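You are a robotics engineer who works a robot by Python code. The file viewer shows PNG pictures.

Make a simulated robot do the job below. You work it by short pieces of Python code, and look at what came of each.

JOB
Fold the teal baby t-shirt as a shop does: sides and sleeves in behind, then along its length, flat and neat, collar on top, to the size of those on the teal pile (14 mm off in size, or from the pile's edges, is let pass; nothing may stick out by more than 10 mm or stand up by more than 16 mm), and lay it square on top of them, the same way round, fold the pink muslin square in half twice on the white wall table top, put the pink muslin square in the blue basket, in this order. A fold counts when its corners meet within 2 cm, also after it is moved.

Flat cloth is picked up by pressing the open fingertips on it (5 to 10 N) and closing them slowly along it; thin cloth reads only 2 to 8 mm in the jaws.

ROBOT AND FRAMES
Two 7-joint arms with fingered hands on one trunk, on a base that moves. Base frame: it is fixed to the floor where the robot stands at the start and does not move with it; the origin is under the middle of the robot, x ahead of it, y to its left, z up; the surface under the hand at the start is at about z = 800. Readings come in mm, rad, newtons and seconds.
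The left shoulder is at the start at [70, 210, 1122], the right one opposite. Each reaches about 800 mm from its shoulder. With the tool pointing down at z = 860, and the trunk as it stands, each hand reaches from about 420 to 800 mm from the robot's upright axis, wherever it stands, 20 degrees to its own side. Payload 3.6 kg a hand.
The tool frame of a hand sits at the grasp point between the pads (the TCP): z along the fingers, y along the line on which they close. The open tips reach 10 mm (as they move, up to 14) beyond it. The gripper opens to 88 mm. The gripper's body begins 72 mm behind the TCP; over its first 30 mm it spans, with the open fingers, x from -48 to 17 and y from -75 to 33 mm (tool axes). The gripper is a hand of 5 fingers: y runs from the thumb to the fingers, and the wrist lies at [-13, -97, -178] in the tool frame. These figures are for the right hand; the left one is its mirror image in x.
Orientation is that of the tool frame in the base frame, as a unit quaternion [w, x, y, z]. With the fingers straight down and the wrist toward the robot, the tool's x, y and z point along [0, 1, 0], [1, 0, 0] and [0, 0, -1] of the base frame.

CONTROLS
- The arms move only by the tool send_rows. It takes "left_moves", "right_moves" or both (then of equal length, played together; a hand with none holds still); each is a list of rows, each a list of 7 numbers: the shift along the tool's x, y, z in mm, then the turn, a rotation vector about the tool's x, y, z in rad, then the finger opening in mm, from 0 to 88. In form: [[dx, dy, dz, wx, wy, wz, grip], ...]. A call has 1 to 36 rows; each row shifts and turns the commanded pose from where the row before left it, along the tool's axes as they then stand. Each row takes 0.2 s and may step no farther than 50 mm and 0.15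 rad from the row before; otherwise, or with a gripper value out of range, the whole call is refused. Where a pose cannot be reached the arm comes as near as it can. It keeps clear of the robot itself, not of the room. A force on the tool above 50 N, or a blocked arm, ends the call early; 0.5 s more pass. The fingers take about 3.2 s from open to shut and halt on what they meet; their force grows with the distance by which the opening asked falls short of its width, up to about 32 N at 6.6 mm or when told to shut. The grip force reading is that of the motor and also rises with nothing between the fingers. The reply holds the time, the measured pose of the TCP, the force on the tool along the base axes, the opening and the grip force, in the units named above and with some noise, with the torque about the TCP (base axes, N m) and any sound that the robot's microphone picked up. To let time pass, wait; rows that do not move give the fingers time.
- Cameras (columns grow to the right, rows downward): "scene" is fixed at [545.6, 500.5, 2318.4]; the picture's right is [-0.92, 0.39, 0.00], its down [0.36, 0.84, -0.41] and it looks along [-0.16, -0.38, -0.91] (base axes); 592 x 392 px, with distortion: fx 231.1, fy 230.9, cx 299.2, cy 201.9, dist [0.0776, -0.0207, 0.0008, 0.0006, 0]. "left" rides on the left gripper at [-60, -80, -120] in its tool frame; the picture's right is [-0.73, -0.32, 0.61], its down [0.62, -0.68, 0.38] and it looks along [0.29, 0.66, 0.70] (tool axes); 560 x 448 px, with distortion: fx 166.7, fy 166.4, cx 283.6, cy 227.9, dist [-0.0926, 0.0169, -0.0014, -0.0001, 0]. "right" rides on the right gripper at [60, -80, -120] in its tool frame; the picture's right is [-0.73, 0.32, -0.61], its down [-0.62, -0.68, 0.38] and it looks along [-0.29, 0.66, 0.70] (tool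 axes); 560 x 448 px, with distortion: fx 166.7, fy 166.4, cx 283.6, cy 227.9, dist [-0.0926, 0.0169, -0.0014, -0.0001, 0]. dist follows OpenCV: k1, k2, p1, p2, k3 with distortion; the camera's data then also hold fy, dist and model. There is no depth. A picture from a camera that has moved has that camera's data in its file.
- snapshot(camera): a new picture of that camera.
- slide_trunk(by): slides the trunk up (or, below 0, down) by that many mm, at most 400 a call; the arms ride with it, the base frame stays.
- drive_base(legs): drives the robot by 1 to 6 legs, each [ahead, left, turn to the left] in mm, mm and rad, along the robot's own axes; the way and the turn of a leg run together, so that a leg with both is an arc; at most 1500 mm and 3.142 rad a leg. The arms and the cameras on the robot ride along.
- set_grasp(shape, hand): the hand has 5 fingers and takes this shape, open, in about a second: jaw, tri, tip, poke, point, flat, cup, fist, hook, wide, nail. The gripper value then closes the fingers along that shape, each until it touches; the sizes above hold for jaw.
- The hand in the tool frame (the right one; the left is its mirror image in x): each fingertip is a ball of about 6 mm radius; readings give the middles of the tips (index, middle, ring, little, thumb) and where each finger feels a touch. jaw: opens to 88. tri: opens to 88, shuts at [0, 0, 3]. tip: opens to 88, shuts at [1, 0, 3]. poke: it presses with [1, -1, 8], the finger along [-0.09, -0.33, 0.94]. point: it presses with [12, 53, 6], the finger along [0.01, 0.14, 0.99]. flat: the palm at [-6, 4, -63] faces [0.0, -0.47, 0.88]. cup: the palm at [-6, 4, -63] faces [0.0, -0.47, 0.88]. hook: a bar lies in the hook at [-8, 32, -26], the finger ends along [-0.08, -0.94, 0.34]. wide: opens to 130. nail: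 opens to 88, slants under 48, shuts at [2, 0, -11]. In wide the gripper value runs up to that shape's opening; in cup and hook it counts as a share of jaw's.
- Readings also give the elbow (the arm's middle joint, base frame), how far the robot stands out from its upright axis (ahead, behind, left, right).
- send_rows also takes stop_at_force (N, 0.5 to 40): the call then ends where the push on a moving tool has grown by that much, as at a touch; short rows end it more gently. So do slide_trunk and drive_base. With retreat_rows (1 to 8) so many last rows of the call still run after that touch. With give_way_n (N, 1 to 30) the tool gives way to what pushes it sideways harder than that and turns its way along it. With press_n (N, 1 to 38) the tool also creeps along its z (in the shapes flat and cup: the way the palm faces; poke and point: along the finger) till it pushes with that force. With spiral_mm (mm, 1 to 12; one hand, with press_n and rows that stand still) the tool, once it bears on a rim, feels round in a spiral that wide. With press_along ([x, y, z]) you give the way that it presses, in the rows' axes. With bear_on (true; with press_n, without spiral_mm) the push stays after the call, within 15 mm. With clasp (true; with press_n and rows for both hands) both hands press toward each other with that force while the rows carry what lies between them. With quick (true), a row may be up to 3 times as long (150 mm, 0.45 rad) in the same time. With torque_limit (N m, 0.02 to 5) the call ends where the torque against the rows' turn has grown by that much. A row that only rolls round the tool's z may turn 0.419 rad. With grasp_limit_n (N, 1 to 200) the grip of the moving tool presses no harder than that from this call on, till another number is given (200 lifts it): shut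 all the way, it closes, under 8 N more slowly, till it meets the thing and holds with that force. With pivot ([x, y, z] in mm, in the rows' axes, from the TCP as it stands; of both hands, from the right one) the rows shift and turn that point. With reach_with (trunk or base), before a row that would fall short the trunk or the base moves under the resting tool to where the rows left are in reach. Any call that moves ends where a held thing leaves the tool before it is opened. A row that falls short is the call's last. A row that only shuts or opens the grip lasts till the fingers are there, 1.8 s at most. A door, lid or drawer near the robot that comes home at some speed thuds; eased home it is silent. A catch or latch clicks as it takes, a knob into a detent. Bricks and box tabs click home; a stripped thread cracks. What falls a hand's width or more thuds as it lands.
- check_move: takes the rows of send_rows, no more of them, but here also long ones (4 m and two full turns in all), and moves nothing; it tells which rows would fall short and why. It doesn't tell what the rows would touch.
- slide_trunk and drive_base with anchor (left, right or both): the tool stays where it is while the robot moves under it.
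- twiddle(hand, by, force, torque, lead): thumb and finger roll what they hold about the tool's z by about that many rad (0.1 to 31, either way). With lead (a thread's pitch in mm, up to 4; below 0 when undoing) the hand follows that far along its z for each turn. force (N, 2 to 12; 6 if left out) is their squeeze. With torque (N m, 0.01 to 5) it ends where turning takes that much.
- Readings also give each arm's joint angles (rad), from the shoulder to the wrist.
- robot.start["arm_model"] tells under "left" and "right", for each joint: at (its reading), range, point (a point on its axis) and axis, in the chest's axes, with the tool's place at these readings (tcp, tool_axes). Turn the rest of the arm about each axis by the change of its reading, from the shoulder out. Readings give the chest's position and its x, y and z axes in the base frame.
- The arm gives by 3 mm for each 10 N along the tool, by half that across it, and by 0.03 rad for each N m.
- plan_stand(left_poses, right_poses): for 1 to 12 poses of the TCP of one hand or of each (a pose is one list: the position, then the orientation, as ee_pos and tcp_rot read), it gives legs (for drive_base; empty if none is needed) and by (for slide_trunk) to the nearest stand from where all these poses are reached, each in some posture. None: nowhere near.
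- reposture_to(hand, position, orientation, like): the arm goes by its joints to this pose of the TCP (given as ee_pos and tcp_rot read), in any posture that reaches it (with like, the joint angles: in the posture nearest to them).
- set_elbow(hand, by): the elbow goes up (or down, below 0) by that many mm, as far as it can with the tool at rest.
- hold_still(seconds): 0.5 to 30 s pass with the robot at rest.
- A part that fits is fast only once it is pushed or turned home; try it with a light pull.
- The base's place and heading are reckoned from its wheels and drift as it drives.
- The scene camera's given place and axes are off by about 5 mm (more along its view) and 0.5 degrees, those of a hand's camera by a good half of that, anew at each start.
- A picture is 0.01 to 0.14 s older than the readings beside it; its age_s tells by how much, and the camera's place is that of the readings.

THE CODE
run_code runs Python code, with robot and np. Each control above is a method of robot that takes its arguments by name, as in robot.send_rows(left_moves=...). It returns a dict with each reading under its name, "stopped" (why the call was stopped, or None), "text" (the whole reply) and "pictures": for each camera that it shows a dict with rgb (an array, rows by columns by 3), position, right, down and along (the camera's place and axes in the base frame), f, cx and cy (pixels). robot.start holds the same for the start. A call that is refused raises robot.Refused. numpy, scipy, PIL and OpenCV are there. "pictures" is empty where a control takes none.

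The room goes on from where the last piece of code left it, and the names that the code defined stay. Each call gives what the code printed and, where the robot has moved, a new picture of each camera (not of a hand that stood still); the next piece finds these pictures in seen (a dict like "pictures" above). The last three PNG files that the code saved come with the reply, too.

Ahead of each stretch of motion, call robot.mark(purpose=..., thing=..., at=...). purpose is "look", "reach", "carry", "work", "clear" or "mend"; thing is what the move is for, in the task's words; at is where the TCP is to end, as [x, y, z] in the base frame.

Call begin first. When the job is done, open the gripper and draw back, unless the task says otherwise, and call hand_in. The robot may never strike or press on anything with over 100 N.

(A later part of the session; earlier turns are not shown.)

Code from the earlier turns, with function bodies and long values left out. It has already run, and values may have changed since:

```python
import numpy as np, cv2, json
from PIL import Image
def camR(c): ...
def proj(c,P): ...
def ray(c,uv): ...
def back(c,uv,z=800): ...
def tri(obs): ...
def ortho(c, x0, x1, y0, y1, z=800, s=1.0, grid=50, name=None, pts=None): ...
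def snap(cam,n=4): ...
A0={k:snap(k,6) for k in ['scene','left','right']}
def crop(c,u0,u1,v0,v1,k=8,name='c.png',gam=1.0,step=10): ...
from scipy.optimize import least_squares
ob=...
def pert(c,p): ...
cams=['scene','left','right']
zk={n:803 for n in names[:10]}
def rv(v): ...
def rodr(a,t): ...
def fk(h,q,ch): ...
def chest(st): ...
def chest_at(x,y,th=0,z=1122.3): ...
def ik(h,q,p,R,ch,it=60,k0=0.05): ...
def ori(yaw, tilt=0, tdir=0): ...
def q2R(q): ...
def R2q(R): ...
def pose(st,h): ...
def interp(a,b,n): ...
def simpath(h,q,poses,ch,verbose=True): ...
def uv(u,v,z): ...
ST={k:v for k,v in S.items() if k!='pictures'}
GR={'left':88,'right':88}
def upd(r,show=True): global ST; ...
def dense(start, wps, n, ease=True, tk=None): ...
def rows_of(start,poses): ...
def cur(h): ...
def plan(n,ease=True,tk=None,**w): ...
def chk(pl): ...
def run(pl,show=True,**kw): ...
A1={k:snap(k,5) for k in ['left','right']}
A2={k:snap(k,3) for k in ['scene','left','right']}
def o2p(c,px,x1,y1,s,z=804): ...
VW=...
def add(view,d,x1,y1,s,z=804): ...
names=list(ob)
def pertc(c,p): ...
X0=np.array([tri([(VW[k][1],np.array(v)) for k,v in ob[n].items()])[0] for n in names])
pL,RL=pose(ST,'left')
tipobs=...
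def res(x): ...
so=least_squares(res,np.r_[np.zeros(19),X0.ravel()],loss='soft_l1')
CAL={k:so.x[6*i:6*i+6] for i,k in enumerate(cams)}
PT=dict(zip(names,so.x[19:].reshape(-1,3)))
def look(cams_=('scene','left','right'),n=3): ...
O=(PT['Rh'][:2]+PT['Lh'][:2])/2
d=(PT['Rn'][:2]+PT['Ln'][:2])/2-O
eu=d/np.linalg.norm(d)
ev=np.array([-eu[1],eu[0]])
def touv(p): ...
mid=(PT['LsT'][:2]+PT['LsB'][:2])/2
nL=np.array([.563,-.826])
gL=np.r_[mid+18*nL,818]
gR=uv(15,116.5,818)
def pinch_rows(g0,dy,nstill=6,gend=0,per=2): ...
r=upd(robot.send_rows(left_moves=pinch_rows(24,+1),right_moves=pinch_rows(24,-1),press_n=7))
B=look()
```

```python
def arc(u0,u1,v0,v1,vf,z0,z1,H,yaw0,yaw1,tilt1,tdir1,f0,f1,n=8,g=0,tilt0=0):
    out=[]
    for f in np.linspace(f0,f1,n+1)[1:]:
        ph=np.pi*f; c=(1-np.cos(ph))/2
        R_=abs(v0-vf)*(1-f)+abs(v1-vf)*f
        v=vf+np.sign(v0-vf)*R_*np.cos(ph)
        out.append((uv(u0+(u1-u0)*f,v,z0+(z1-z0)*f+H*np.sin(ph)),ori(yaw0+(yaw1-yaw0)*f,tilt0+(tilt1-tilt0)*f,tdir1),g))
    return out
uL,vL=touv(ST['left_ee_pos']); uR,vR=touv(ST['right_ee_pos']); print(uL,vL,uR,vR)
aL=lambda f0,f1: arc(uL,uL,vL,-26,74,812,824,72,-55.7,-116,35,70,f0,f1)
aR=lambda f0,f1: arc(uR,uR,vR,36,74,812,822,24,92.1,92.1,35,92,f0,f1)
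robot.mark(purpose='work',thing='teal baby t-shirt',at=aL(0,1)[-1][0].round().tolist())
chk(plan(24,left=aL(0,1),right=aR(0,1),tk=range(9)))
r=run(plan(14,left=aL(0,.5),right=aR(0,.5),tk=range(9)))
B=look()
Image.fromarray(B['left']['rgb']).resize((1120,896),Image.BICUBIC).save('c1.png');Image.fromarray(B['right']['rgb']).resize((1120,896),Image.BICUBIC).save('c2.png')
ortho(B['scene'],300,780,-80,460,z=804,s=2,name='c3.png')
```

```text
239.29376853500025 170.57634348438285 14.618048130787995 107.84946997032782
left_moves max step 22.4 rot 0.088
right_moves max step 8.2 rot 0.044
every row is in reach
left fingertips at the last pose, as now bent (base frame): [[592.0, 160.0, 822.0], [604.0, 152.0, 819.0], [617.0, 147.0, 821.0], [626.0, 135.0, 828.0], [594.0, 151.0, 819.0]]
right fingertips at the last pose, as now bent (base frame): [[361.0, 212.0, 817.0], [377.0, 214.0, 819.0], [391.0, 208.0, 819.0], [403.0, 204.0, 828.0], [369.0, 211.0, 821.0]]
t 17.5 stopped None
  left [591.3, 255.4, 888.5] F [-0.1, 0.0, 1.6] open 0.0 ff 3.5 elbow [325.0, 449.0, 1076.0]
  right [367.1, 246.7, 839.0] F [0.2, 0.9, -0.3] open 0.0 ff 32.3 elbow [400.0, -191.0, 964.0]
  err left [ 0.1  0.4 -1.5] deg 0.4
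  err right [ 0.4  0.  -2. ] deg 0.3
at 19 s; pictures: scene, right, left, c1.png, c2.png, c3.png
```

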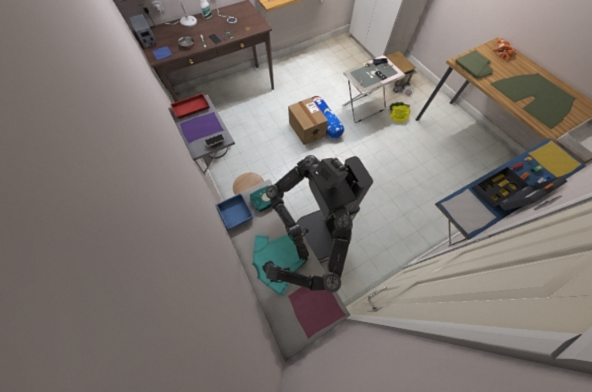

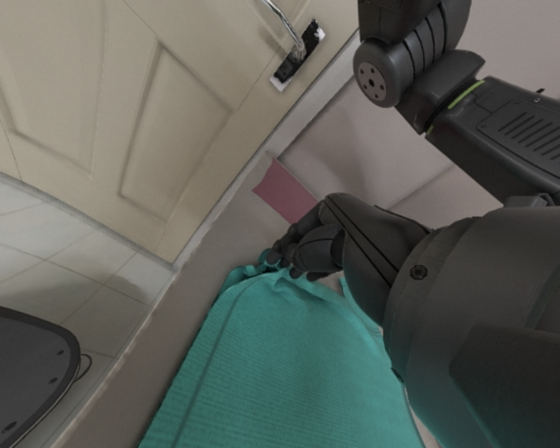

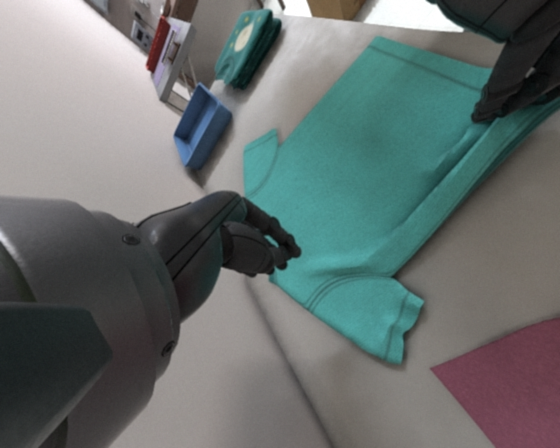

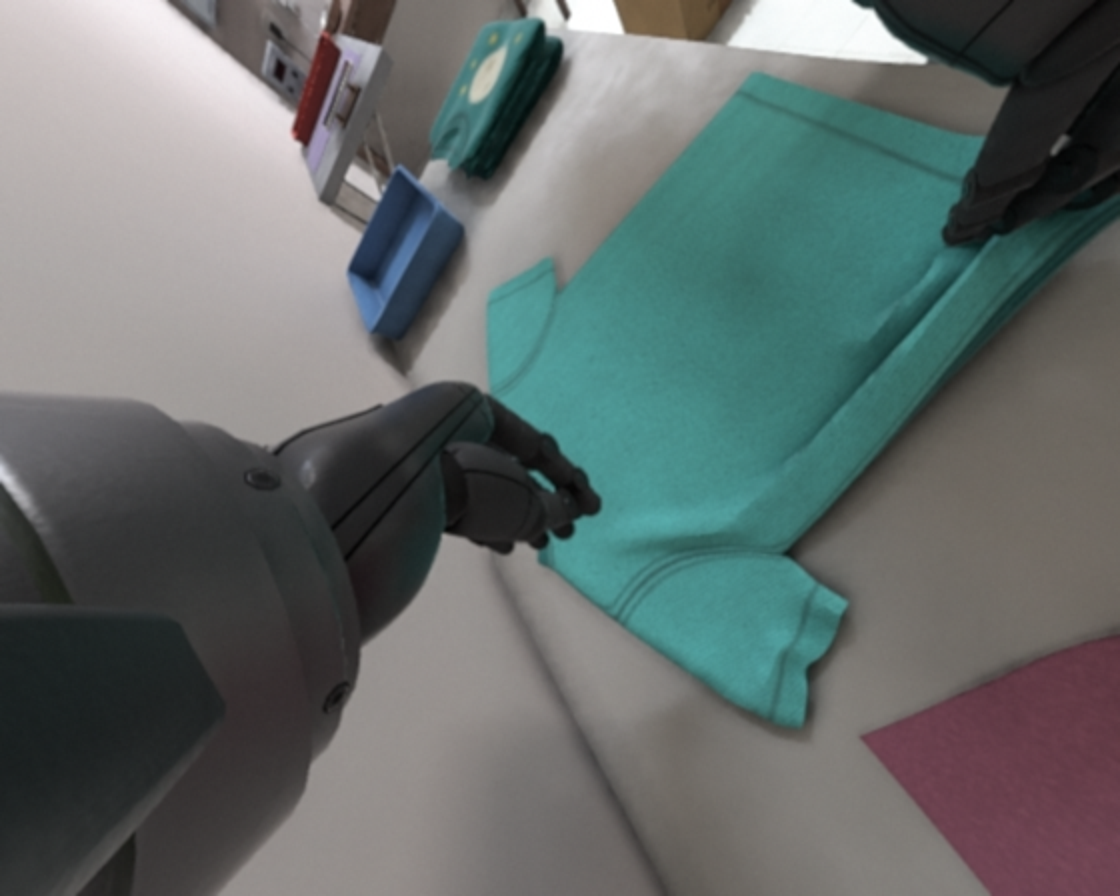

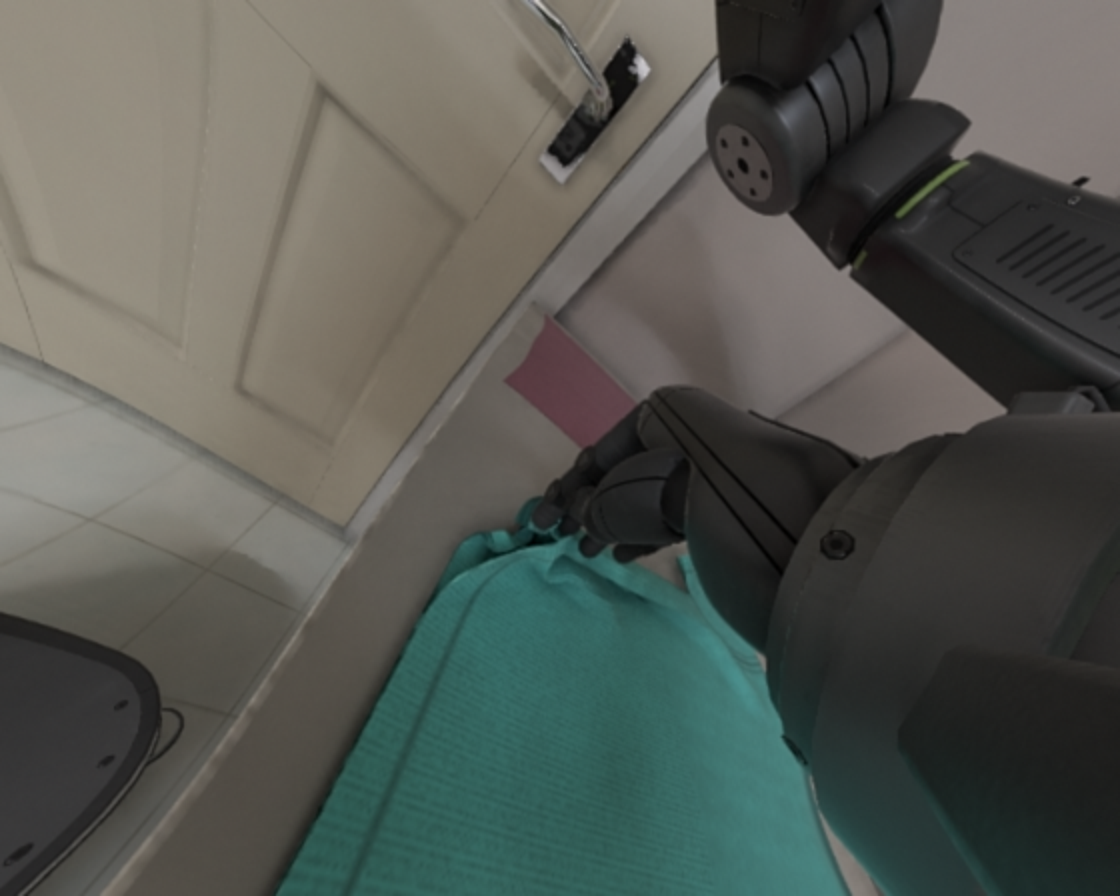

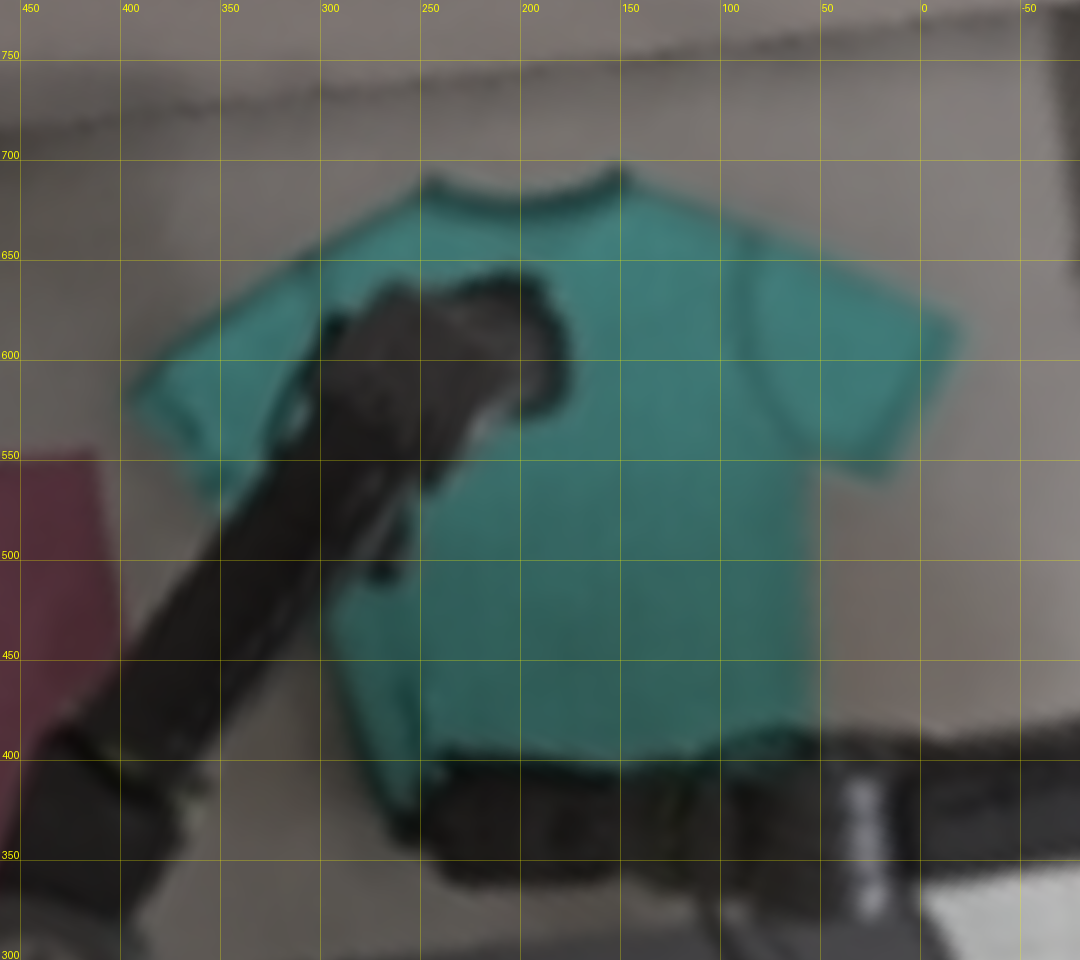

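```python
HIST=[B]
ortho(B['left'],330,740,-60,460,z=805,s=2.8,name='c1.png')
crop(B['left'],280,470,200,380,7,'c2.png',0.8,step=20)
crop(B['right'],190,370,200,350,7,'c3.png',0.7,step=20)
print(r['text'])
```

```text
t: 17.5
left_ee_pos: [591.3, 255.4, 888.5]
left_tcp_rot: [-0.141, 0.988, 0.036, 0.054]
left_contact_force: [-0.1, 0.0, 1.6]
left_ft_torque: [0.01, -0.01, -0.01]
left_opening: 0.0
left_finger_force: 3.5
left_shape: jaw
left_fingertips: [[-6.2, 2.4, 1.7], [9.8, 0.0, 2.7], [23.6, 2.2, 0.2], [35.6, 3.7, -10.9], [1.4, 5.8, -0.4]]
left_joint angles: [1.3, 0.977, -1.299, 1.648, 1.634, -1.304, -0.915]
left_elbow: [325.0, 449.0, 1076.0]
right_ee_pos: [367.1, 246.7, 839.0]
right_tcp_rot: [-0.003, -0.018, 0.989, 0.15]
right_contact_force: [0.2, 0.9, -0.3]
right_ft_torque: [-0.04, 0.03, 0.05]
right_opening: 0.0
right_finger_force: 32.3
right_shape: jaw
right_fingertips: [[4.7, -3.5, 1.4], [-10.1, 3.7, 3.9], [-22.7, -1.1, 0.5], [-34.8, 0.3, -10.5], [-1.1, 13.9, -4.0]]
right_joint angles: [1.035, 0.033, -1.55, 1.785, 0.911, -0.742, 0.161]
right_elbow: [400.0, -191.0, 964.0]
left joints allow a turn about the tool's z of: [1.047, -1.571]
right joints allow a turn about the tool's z of: [0.873, -1.571]
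trunk travel left (down, up): [-658.0, 282.0]
robot x, y, heading: [66.1, 2.3, -0.007]
stands out: [580.0, 270.0, 520.0, 270.0]
chest position: [68.4, 2.0, 1120.3]
chest axes: [[1.0, -0.0001, -0.0028], [0.0001, 1.0, -0.0015], [0.0028, 0.0015, 1.0]]
at 19 s; pictures: c1.png, c2.png, c3.png
```

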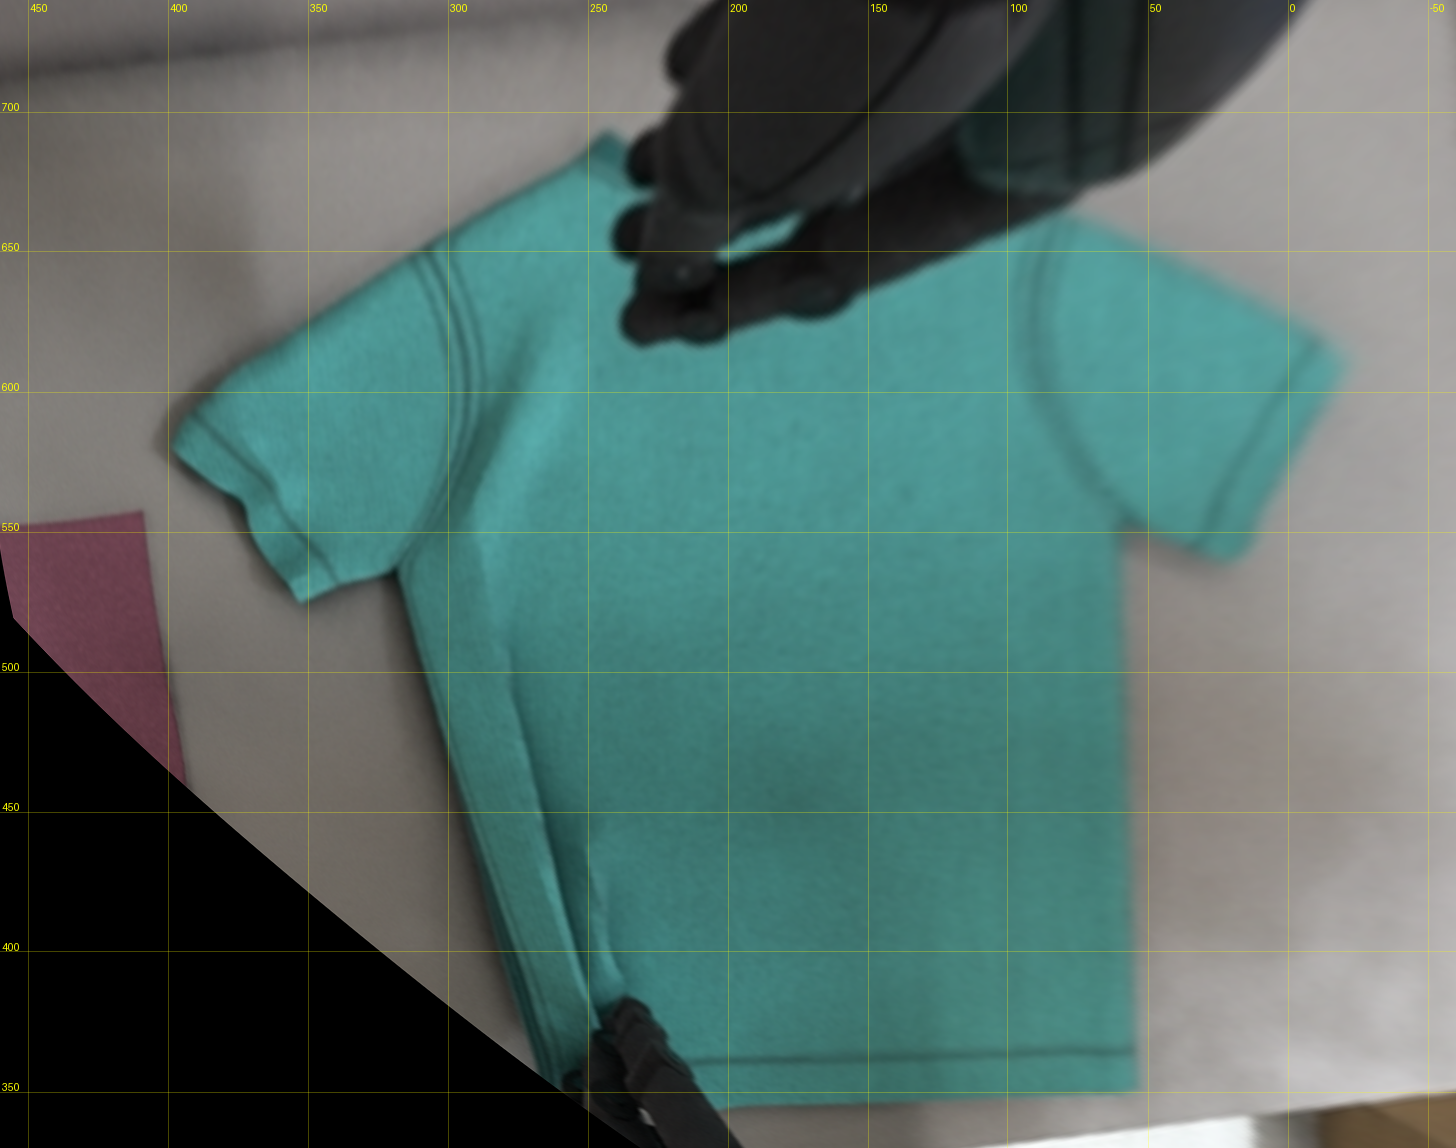

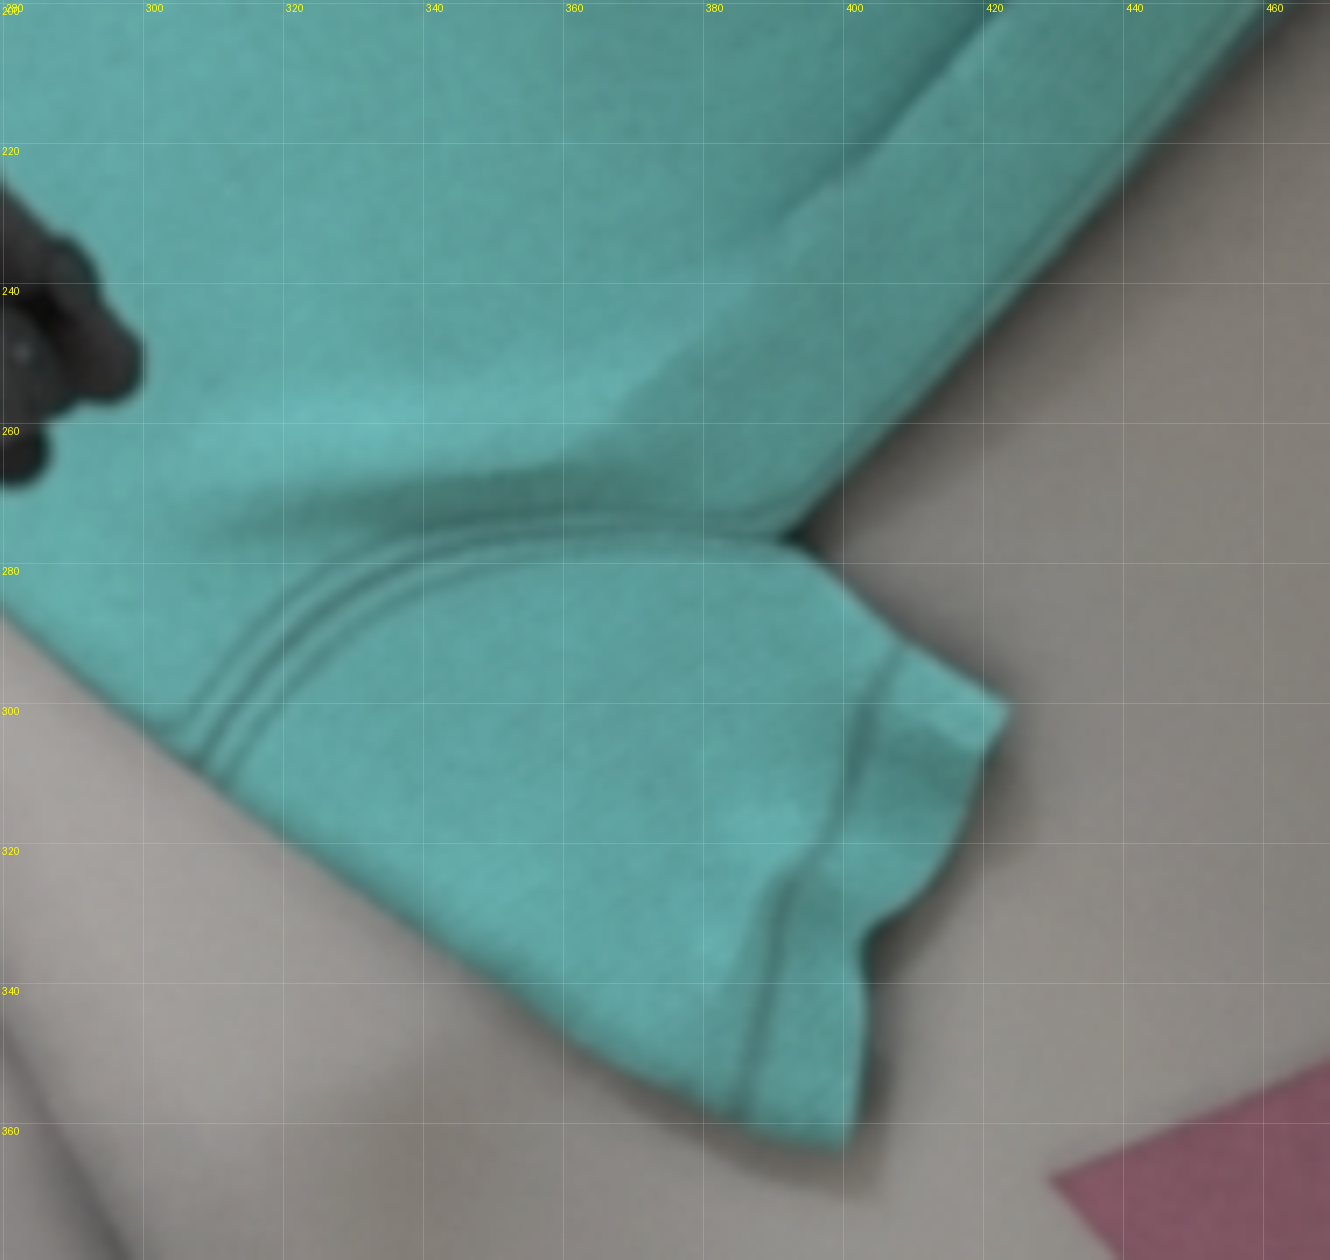

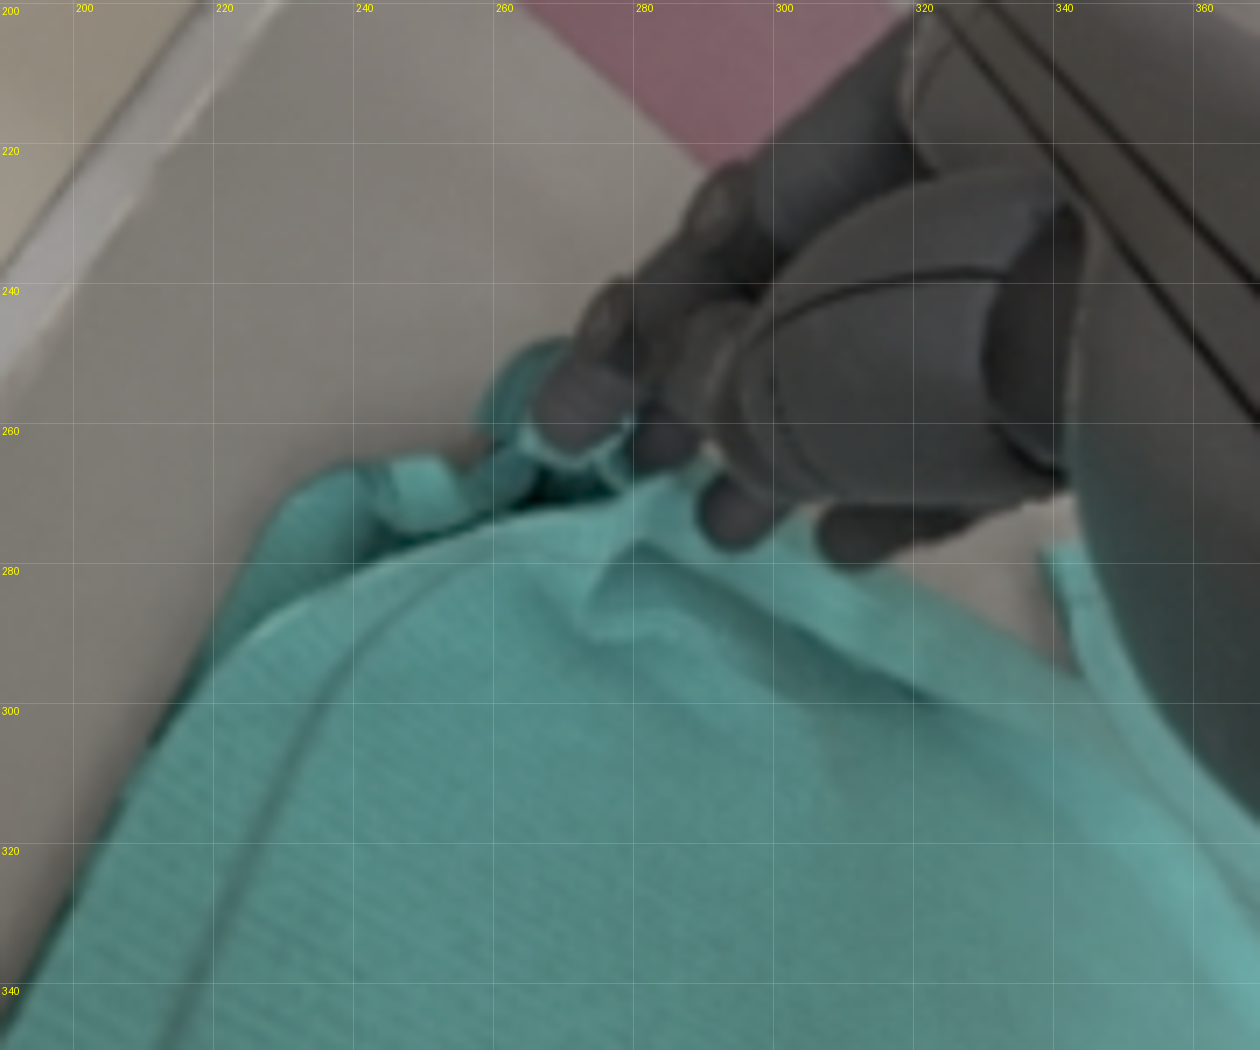

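```python
n_=np.array([.6,-.8]); gL=np.r_[np.array([566.5,373])+24*n_,820]
robot.mark(purpose='mend',thing='teal baby t-shirt',at=gL.round().tolist())
r=run(plan(14,left=[(gL+[2,-12,35],ori(-56),36),(gL,ori(-53),36)]))
def pinch_rows(g0,dy,travel,nstill=6,gend=0,per=2):
    # dy: sign of the shift along tool y; travel: total shift
    rows=[[0,0,0,0,0,0,g0]]*nstill
    gs=list(np.arange(g0-4,11,-4)); done=0
    for g in gs:
        st=min(2,travel-done); done+=st
        rows=rows+[[0,dy*st/per,0,0,0,0,float(g)]]*per
    rows=rows+[[0,dy*(travel-done)/3,0,0,0,0,gend]]*3+[[0,0,0,0,0,0,gend]]*3
    return rows
r=upd(robot.send_rows(left_moves=pinch_rows(36,+1,19),press_n=7,grasp_limit_n=12)); GR.update(left=0)
print(r['left_fingertips'],r.get('left_mean force'))
B=look(); HIST.append(B)
crop(B['left'],220,400,170,340,6,'c1.png',0.7,step=20)
ortho(B['left'],330,740,-60,460,z=805,s=2,name='c2.png')
```

```text
t 22.3 stopped None
  left [581.3, 353.7, 819.2] F [0.0, -0.7, 0.5] open 35.7 ff 0.0 elbow [251.0, 490.0, 1065.0]
  right [367.0, 246.7, 838.8] F [-0.1, 0.7, 0.0] open 0.0 ff 31.8 elbow [400.0, -191.0, 965.0]
  err left [ 0.4 -0.1 -0.8] deg 0.3
t 28.2 stopped None
  left [593.0, 338.4, 810.5] F [-0.3, 0.9, 7.0] open 7.1 ff 11.6 elbow [264.0, 483.0, 1056.0]
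  right [366.7, 246.2, 838.6] F [-0.1, -0.1, 0.0] open 0.0 ff 32.1 elbow [399.0, -192.0, 965.0]
[[-5.1, 7.8, 2.9], [9.3, 7.8, 2.4], [22.6, 3.4, 1.3], [35.5, 6.3, -10.1], [-0.8, -6.0, 0.4]] [-1.08, 1.15, 7.44]
at 29 s; pictures: scene, left, c1.png, c2.png
```

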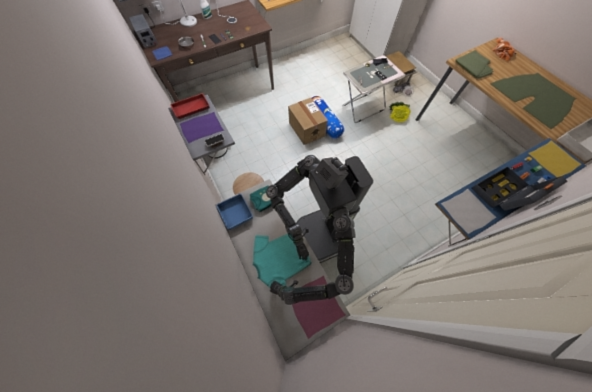

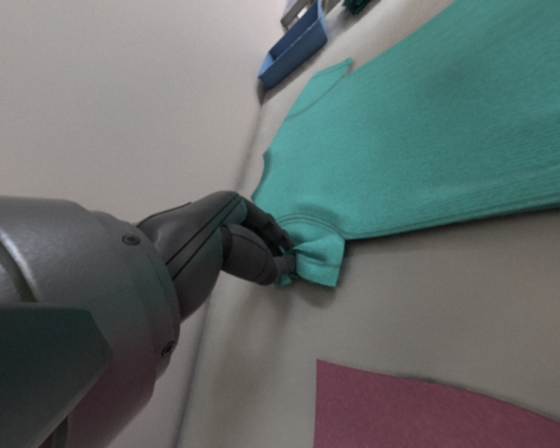

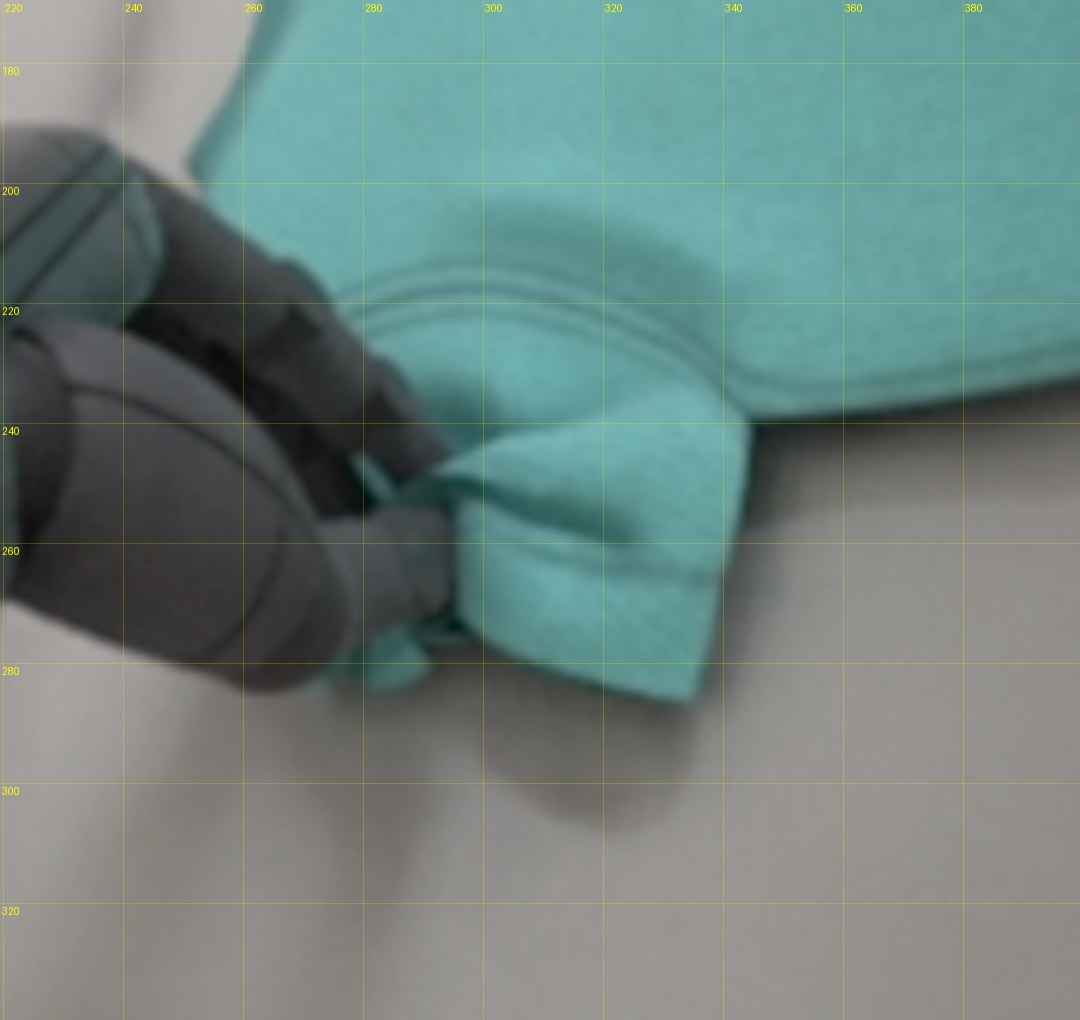

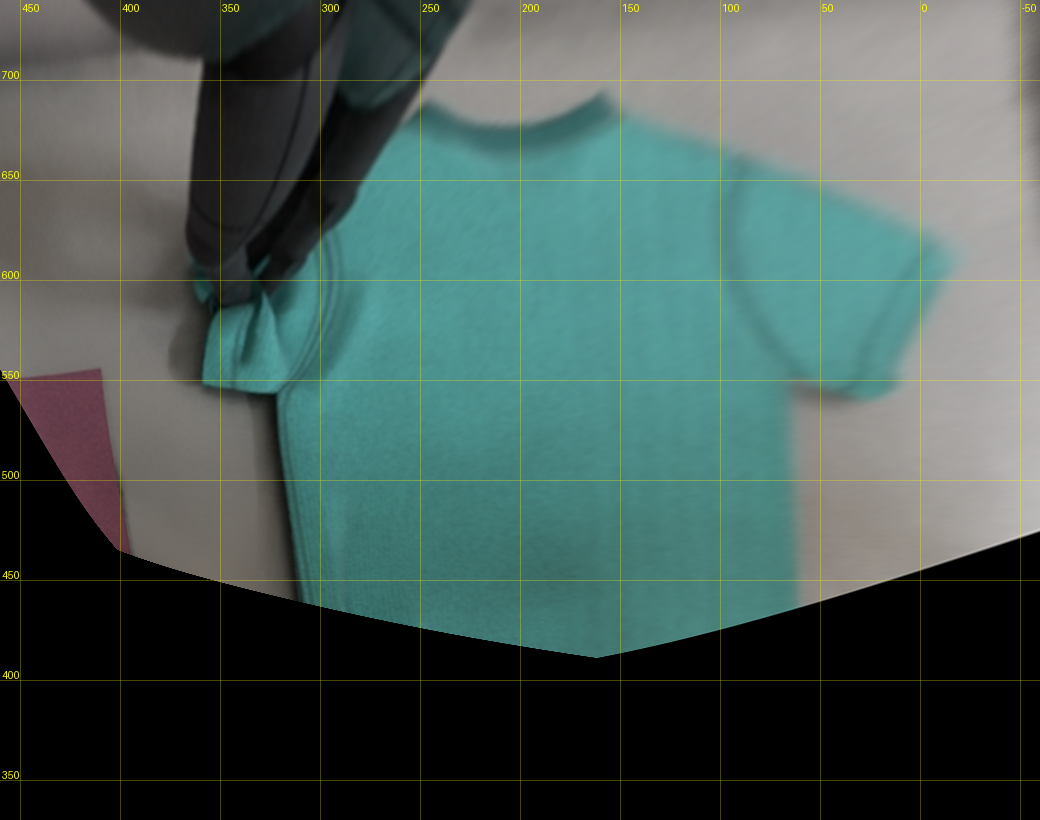

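```python
def setframe(o,deg):
    global O,eu,ev
    O=np.array(o,float); a=np.radians(deg); eu=np.array([np.cos(a),np.sin(a)]); ev=np.array([-eu[1],eu[0]])
setframe((338,190),2.1)
uL,vL=touv(ST['left_ee_pos']); print(uL,vL,touv(ST['right_ee_pos']))
aL=lambda f0,f1: arc(uL,uL,vL,6,74,812,826,48,-53,-118,38,68,f0,f1)
aR=lambda f0,f1: arc(18,18,110,32,74,812,824,24,92.1,92.1,35,92,f0,f1)
robot.mark(purpose='work',thing='teal baby t-shirt',at=aL(0,1)[-1][0].round().tolist())
wl=aL(0,.7); c0=cur('right'); c1=aR(0,.7)[-1]
wr=[(p,R,0) for p,R in interp(c0,c1,8)]
r=run(plan(16,left=wl,right=wr,tk=range(9)))
print(r['left_fingertips'],r['right_fingertips'])
B=look(); HIST.append(B)
def big(c,name,k=2,gam=.85): Image.fromarray((255*(c['rgb']/255.)**gam).astype(np.uint8)).resize((560*k,448*k),Image.BICUBIC).save(name)
big(B['left'],'c1.png');big(B['right'],'c2.png')
ortho(B['scene'],300,780,-80,460,z=804,s=2,name='c3.png')
```

```text
260.2666667856103 138.95618791658072 [30.7 55.1]
t 33.2 stopped None
  left [596.8, 233.8, 857.6] F [-0.3, -0.4, 1.9] open 4.1 ff 11.6 elbow [358.0, 422.0, 1098.0]
  right [354.3, 241.7, 839.7] F [-0.2, 0.2, 0.9] open 0.0 ff 2.6 elbow [385.0, -212.0, 943.0]
  err left [-0.  -0.3 -3. ] deg 0.2
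  err right [ 0.2  0.7 -0.1] deg 0.2
[[-5.6, 8.6, 3.3], [10.0, 6.6, 1.5], [23.0, 1.7, 1.4], [36.3, 3.9, -9.6], [-1.6, -5.3, 0.3]] [[8.9, 0.4, 2.0], [-9.8, 2.4, 2.9], [-23.8, 2.7, 0.3], [-35.8, 3.9, -10.4], [0.6, 4.8, 0.1]]
at 33 s; pictures: scene, right, left, c1.png, c2.png, c3.png
```

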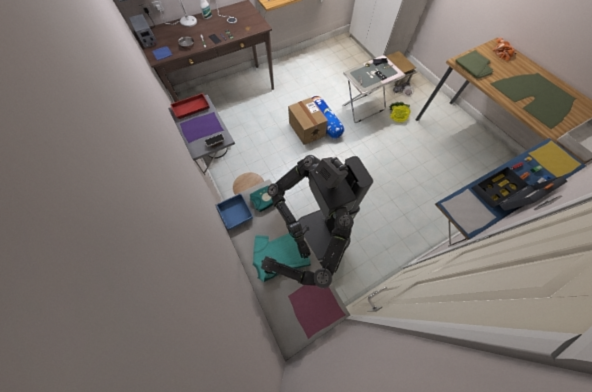

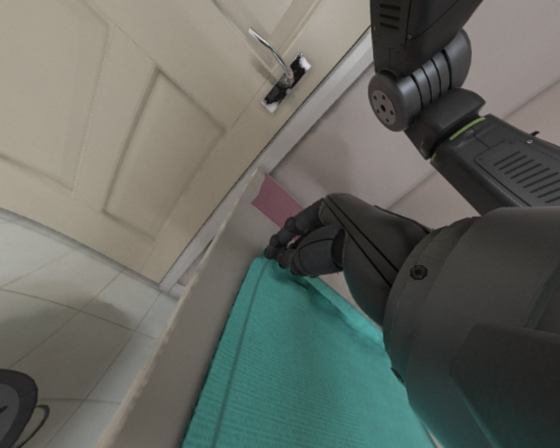

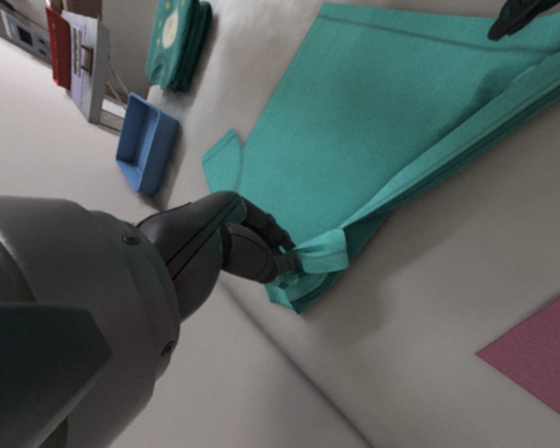

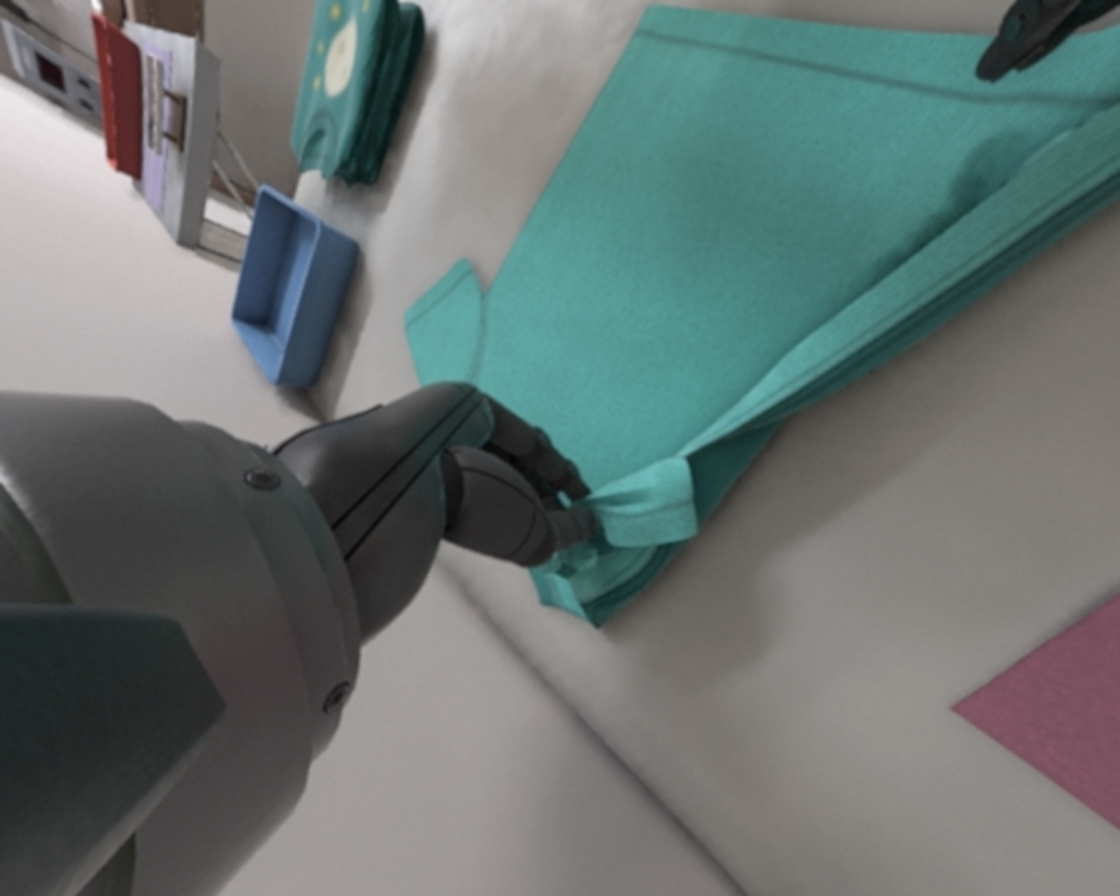

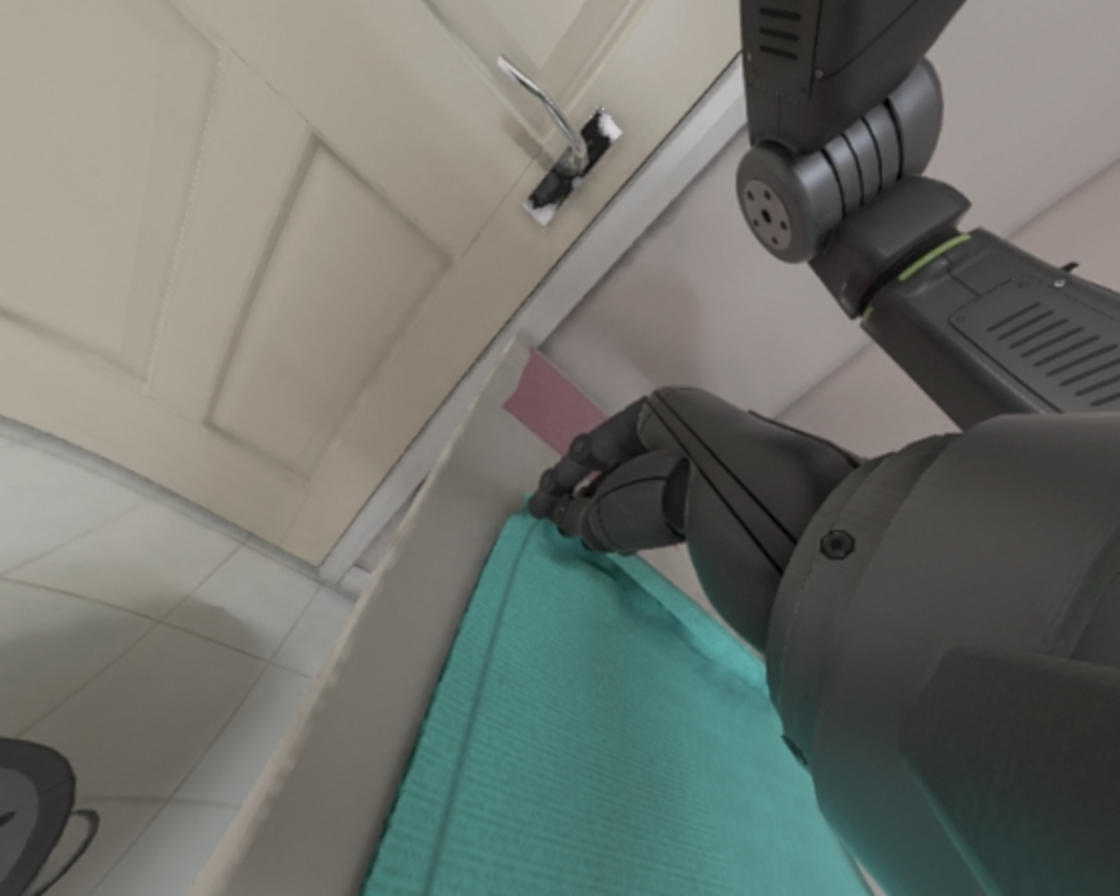

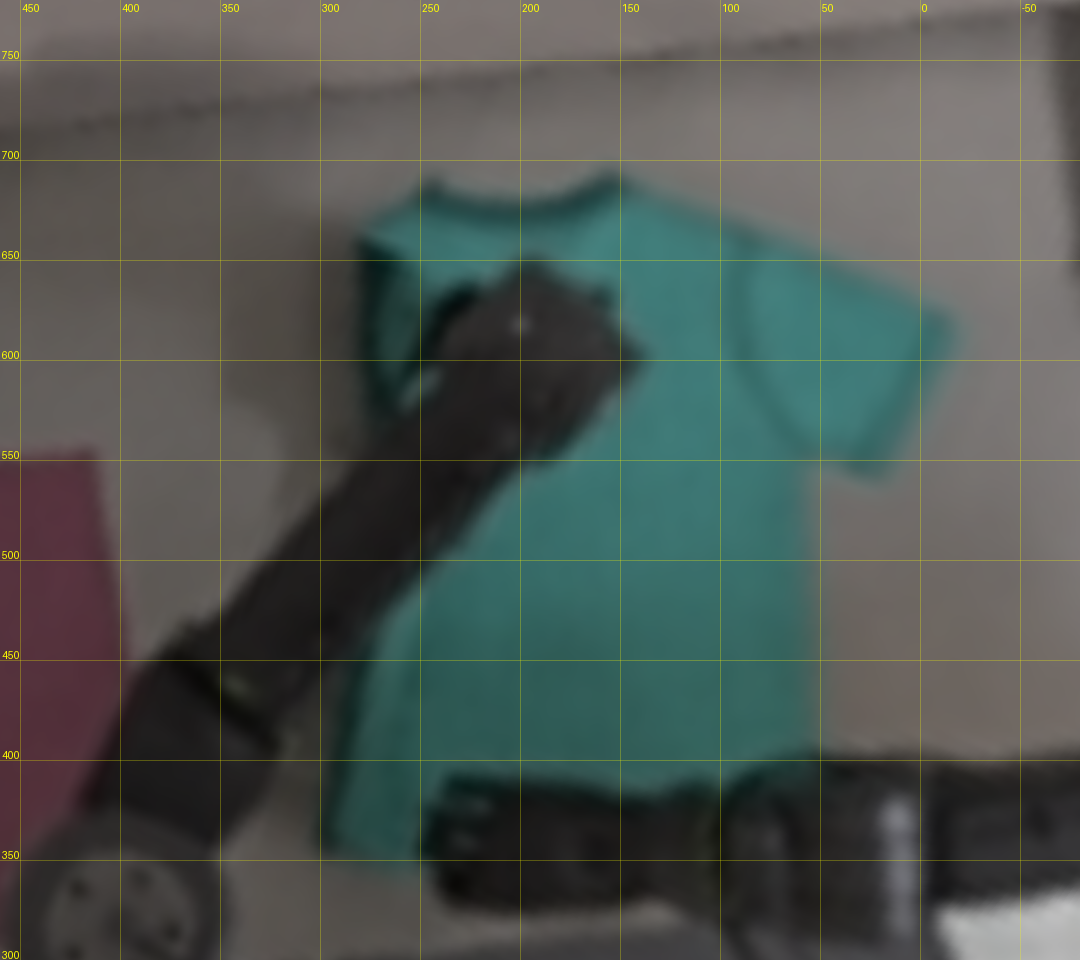

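```python
robot.mark(purpose='mend',thing='teal baby t-shirt',at=[368,292,850])
r=run(plan(10,right=[(np.array([358,262,858.]),ori(92,14,92),20),(np.array([366,292,858.]),ori(92),36)]))
B=look(); HIST.append(B)
big(B['left'],'c1.png');crop(B['right'],170,400,170,400,5,'c2.png',0.7,step=20)
ortho(B['right'],300,560,130,380,z=804,s=4,name='c3.png',grid=20)
```

```text
t 35.7 stopped None
  left [596.4, 234.4, 857.6] F [-0.3, -0.7, 2.0] open 4.1 ff 12.4 elbow [358.0, 422.0, 1098.0]
  right [365.8, 291.6, 858.0] F [0.0, -0.2, -0.3] open 33.7 ff 0.1 elbow [401.0, -98.0, 1016.0]
  err right [-0.2 -0.4  0. ] deg 0.2
at 36 s; pictures: scene, right, c1.png, c2.png, c3.png
```

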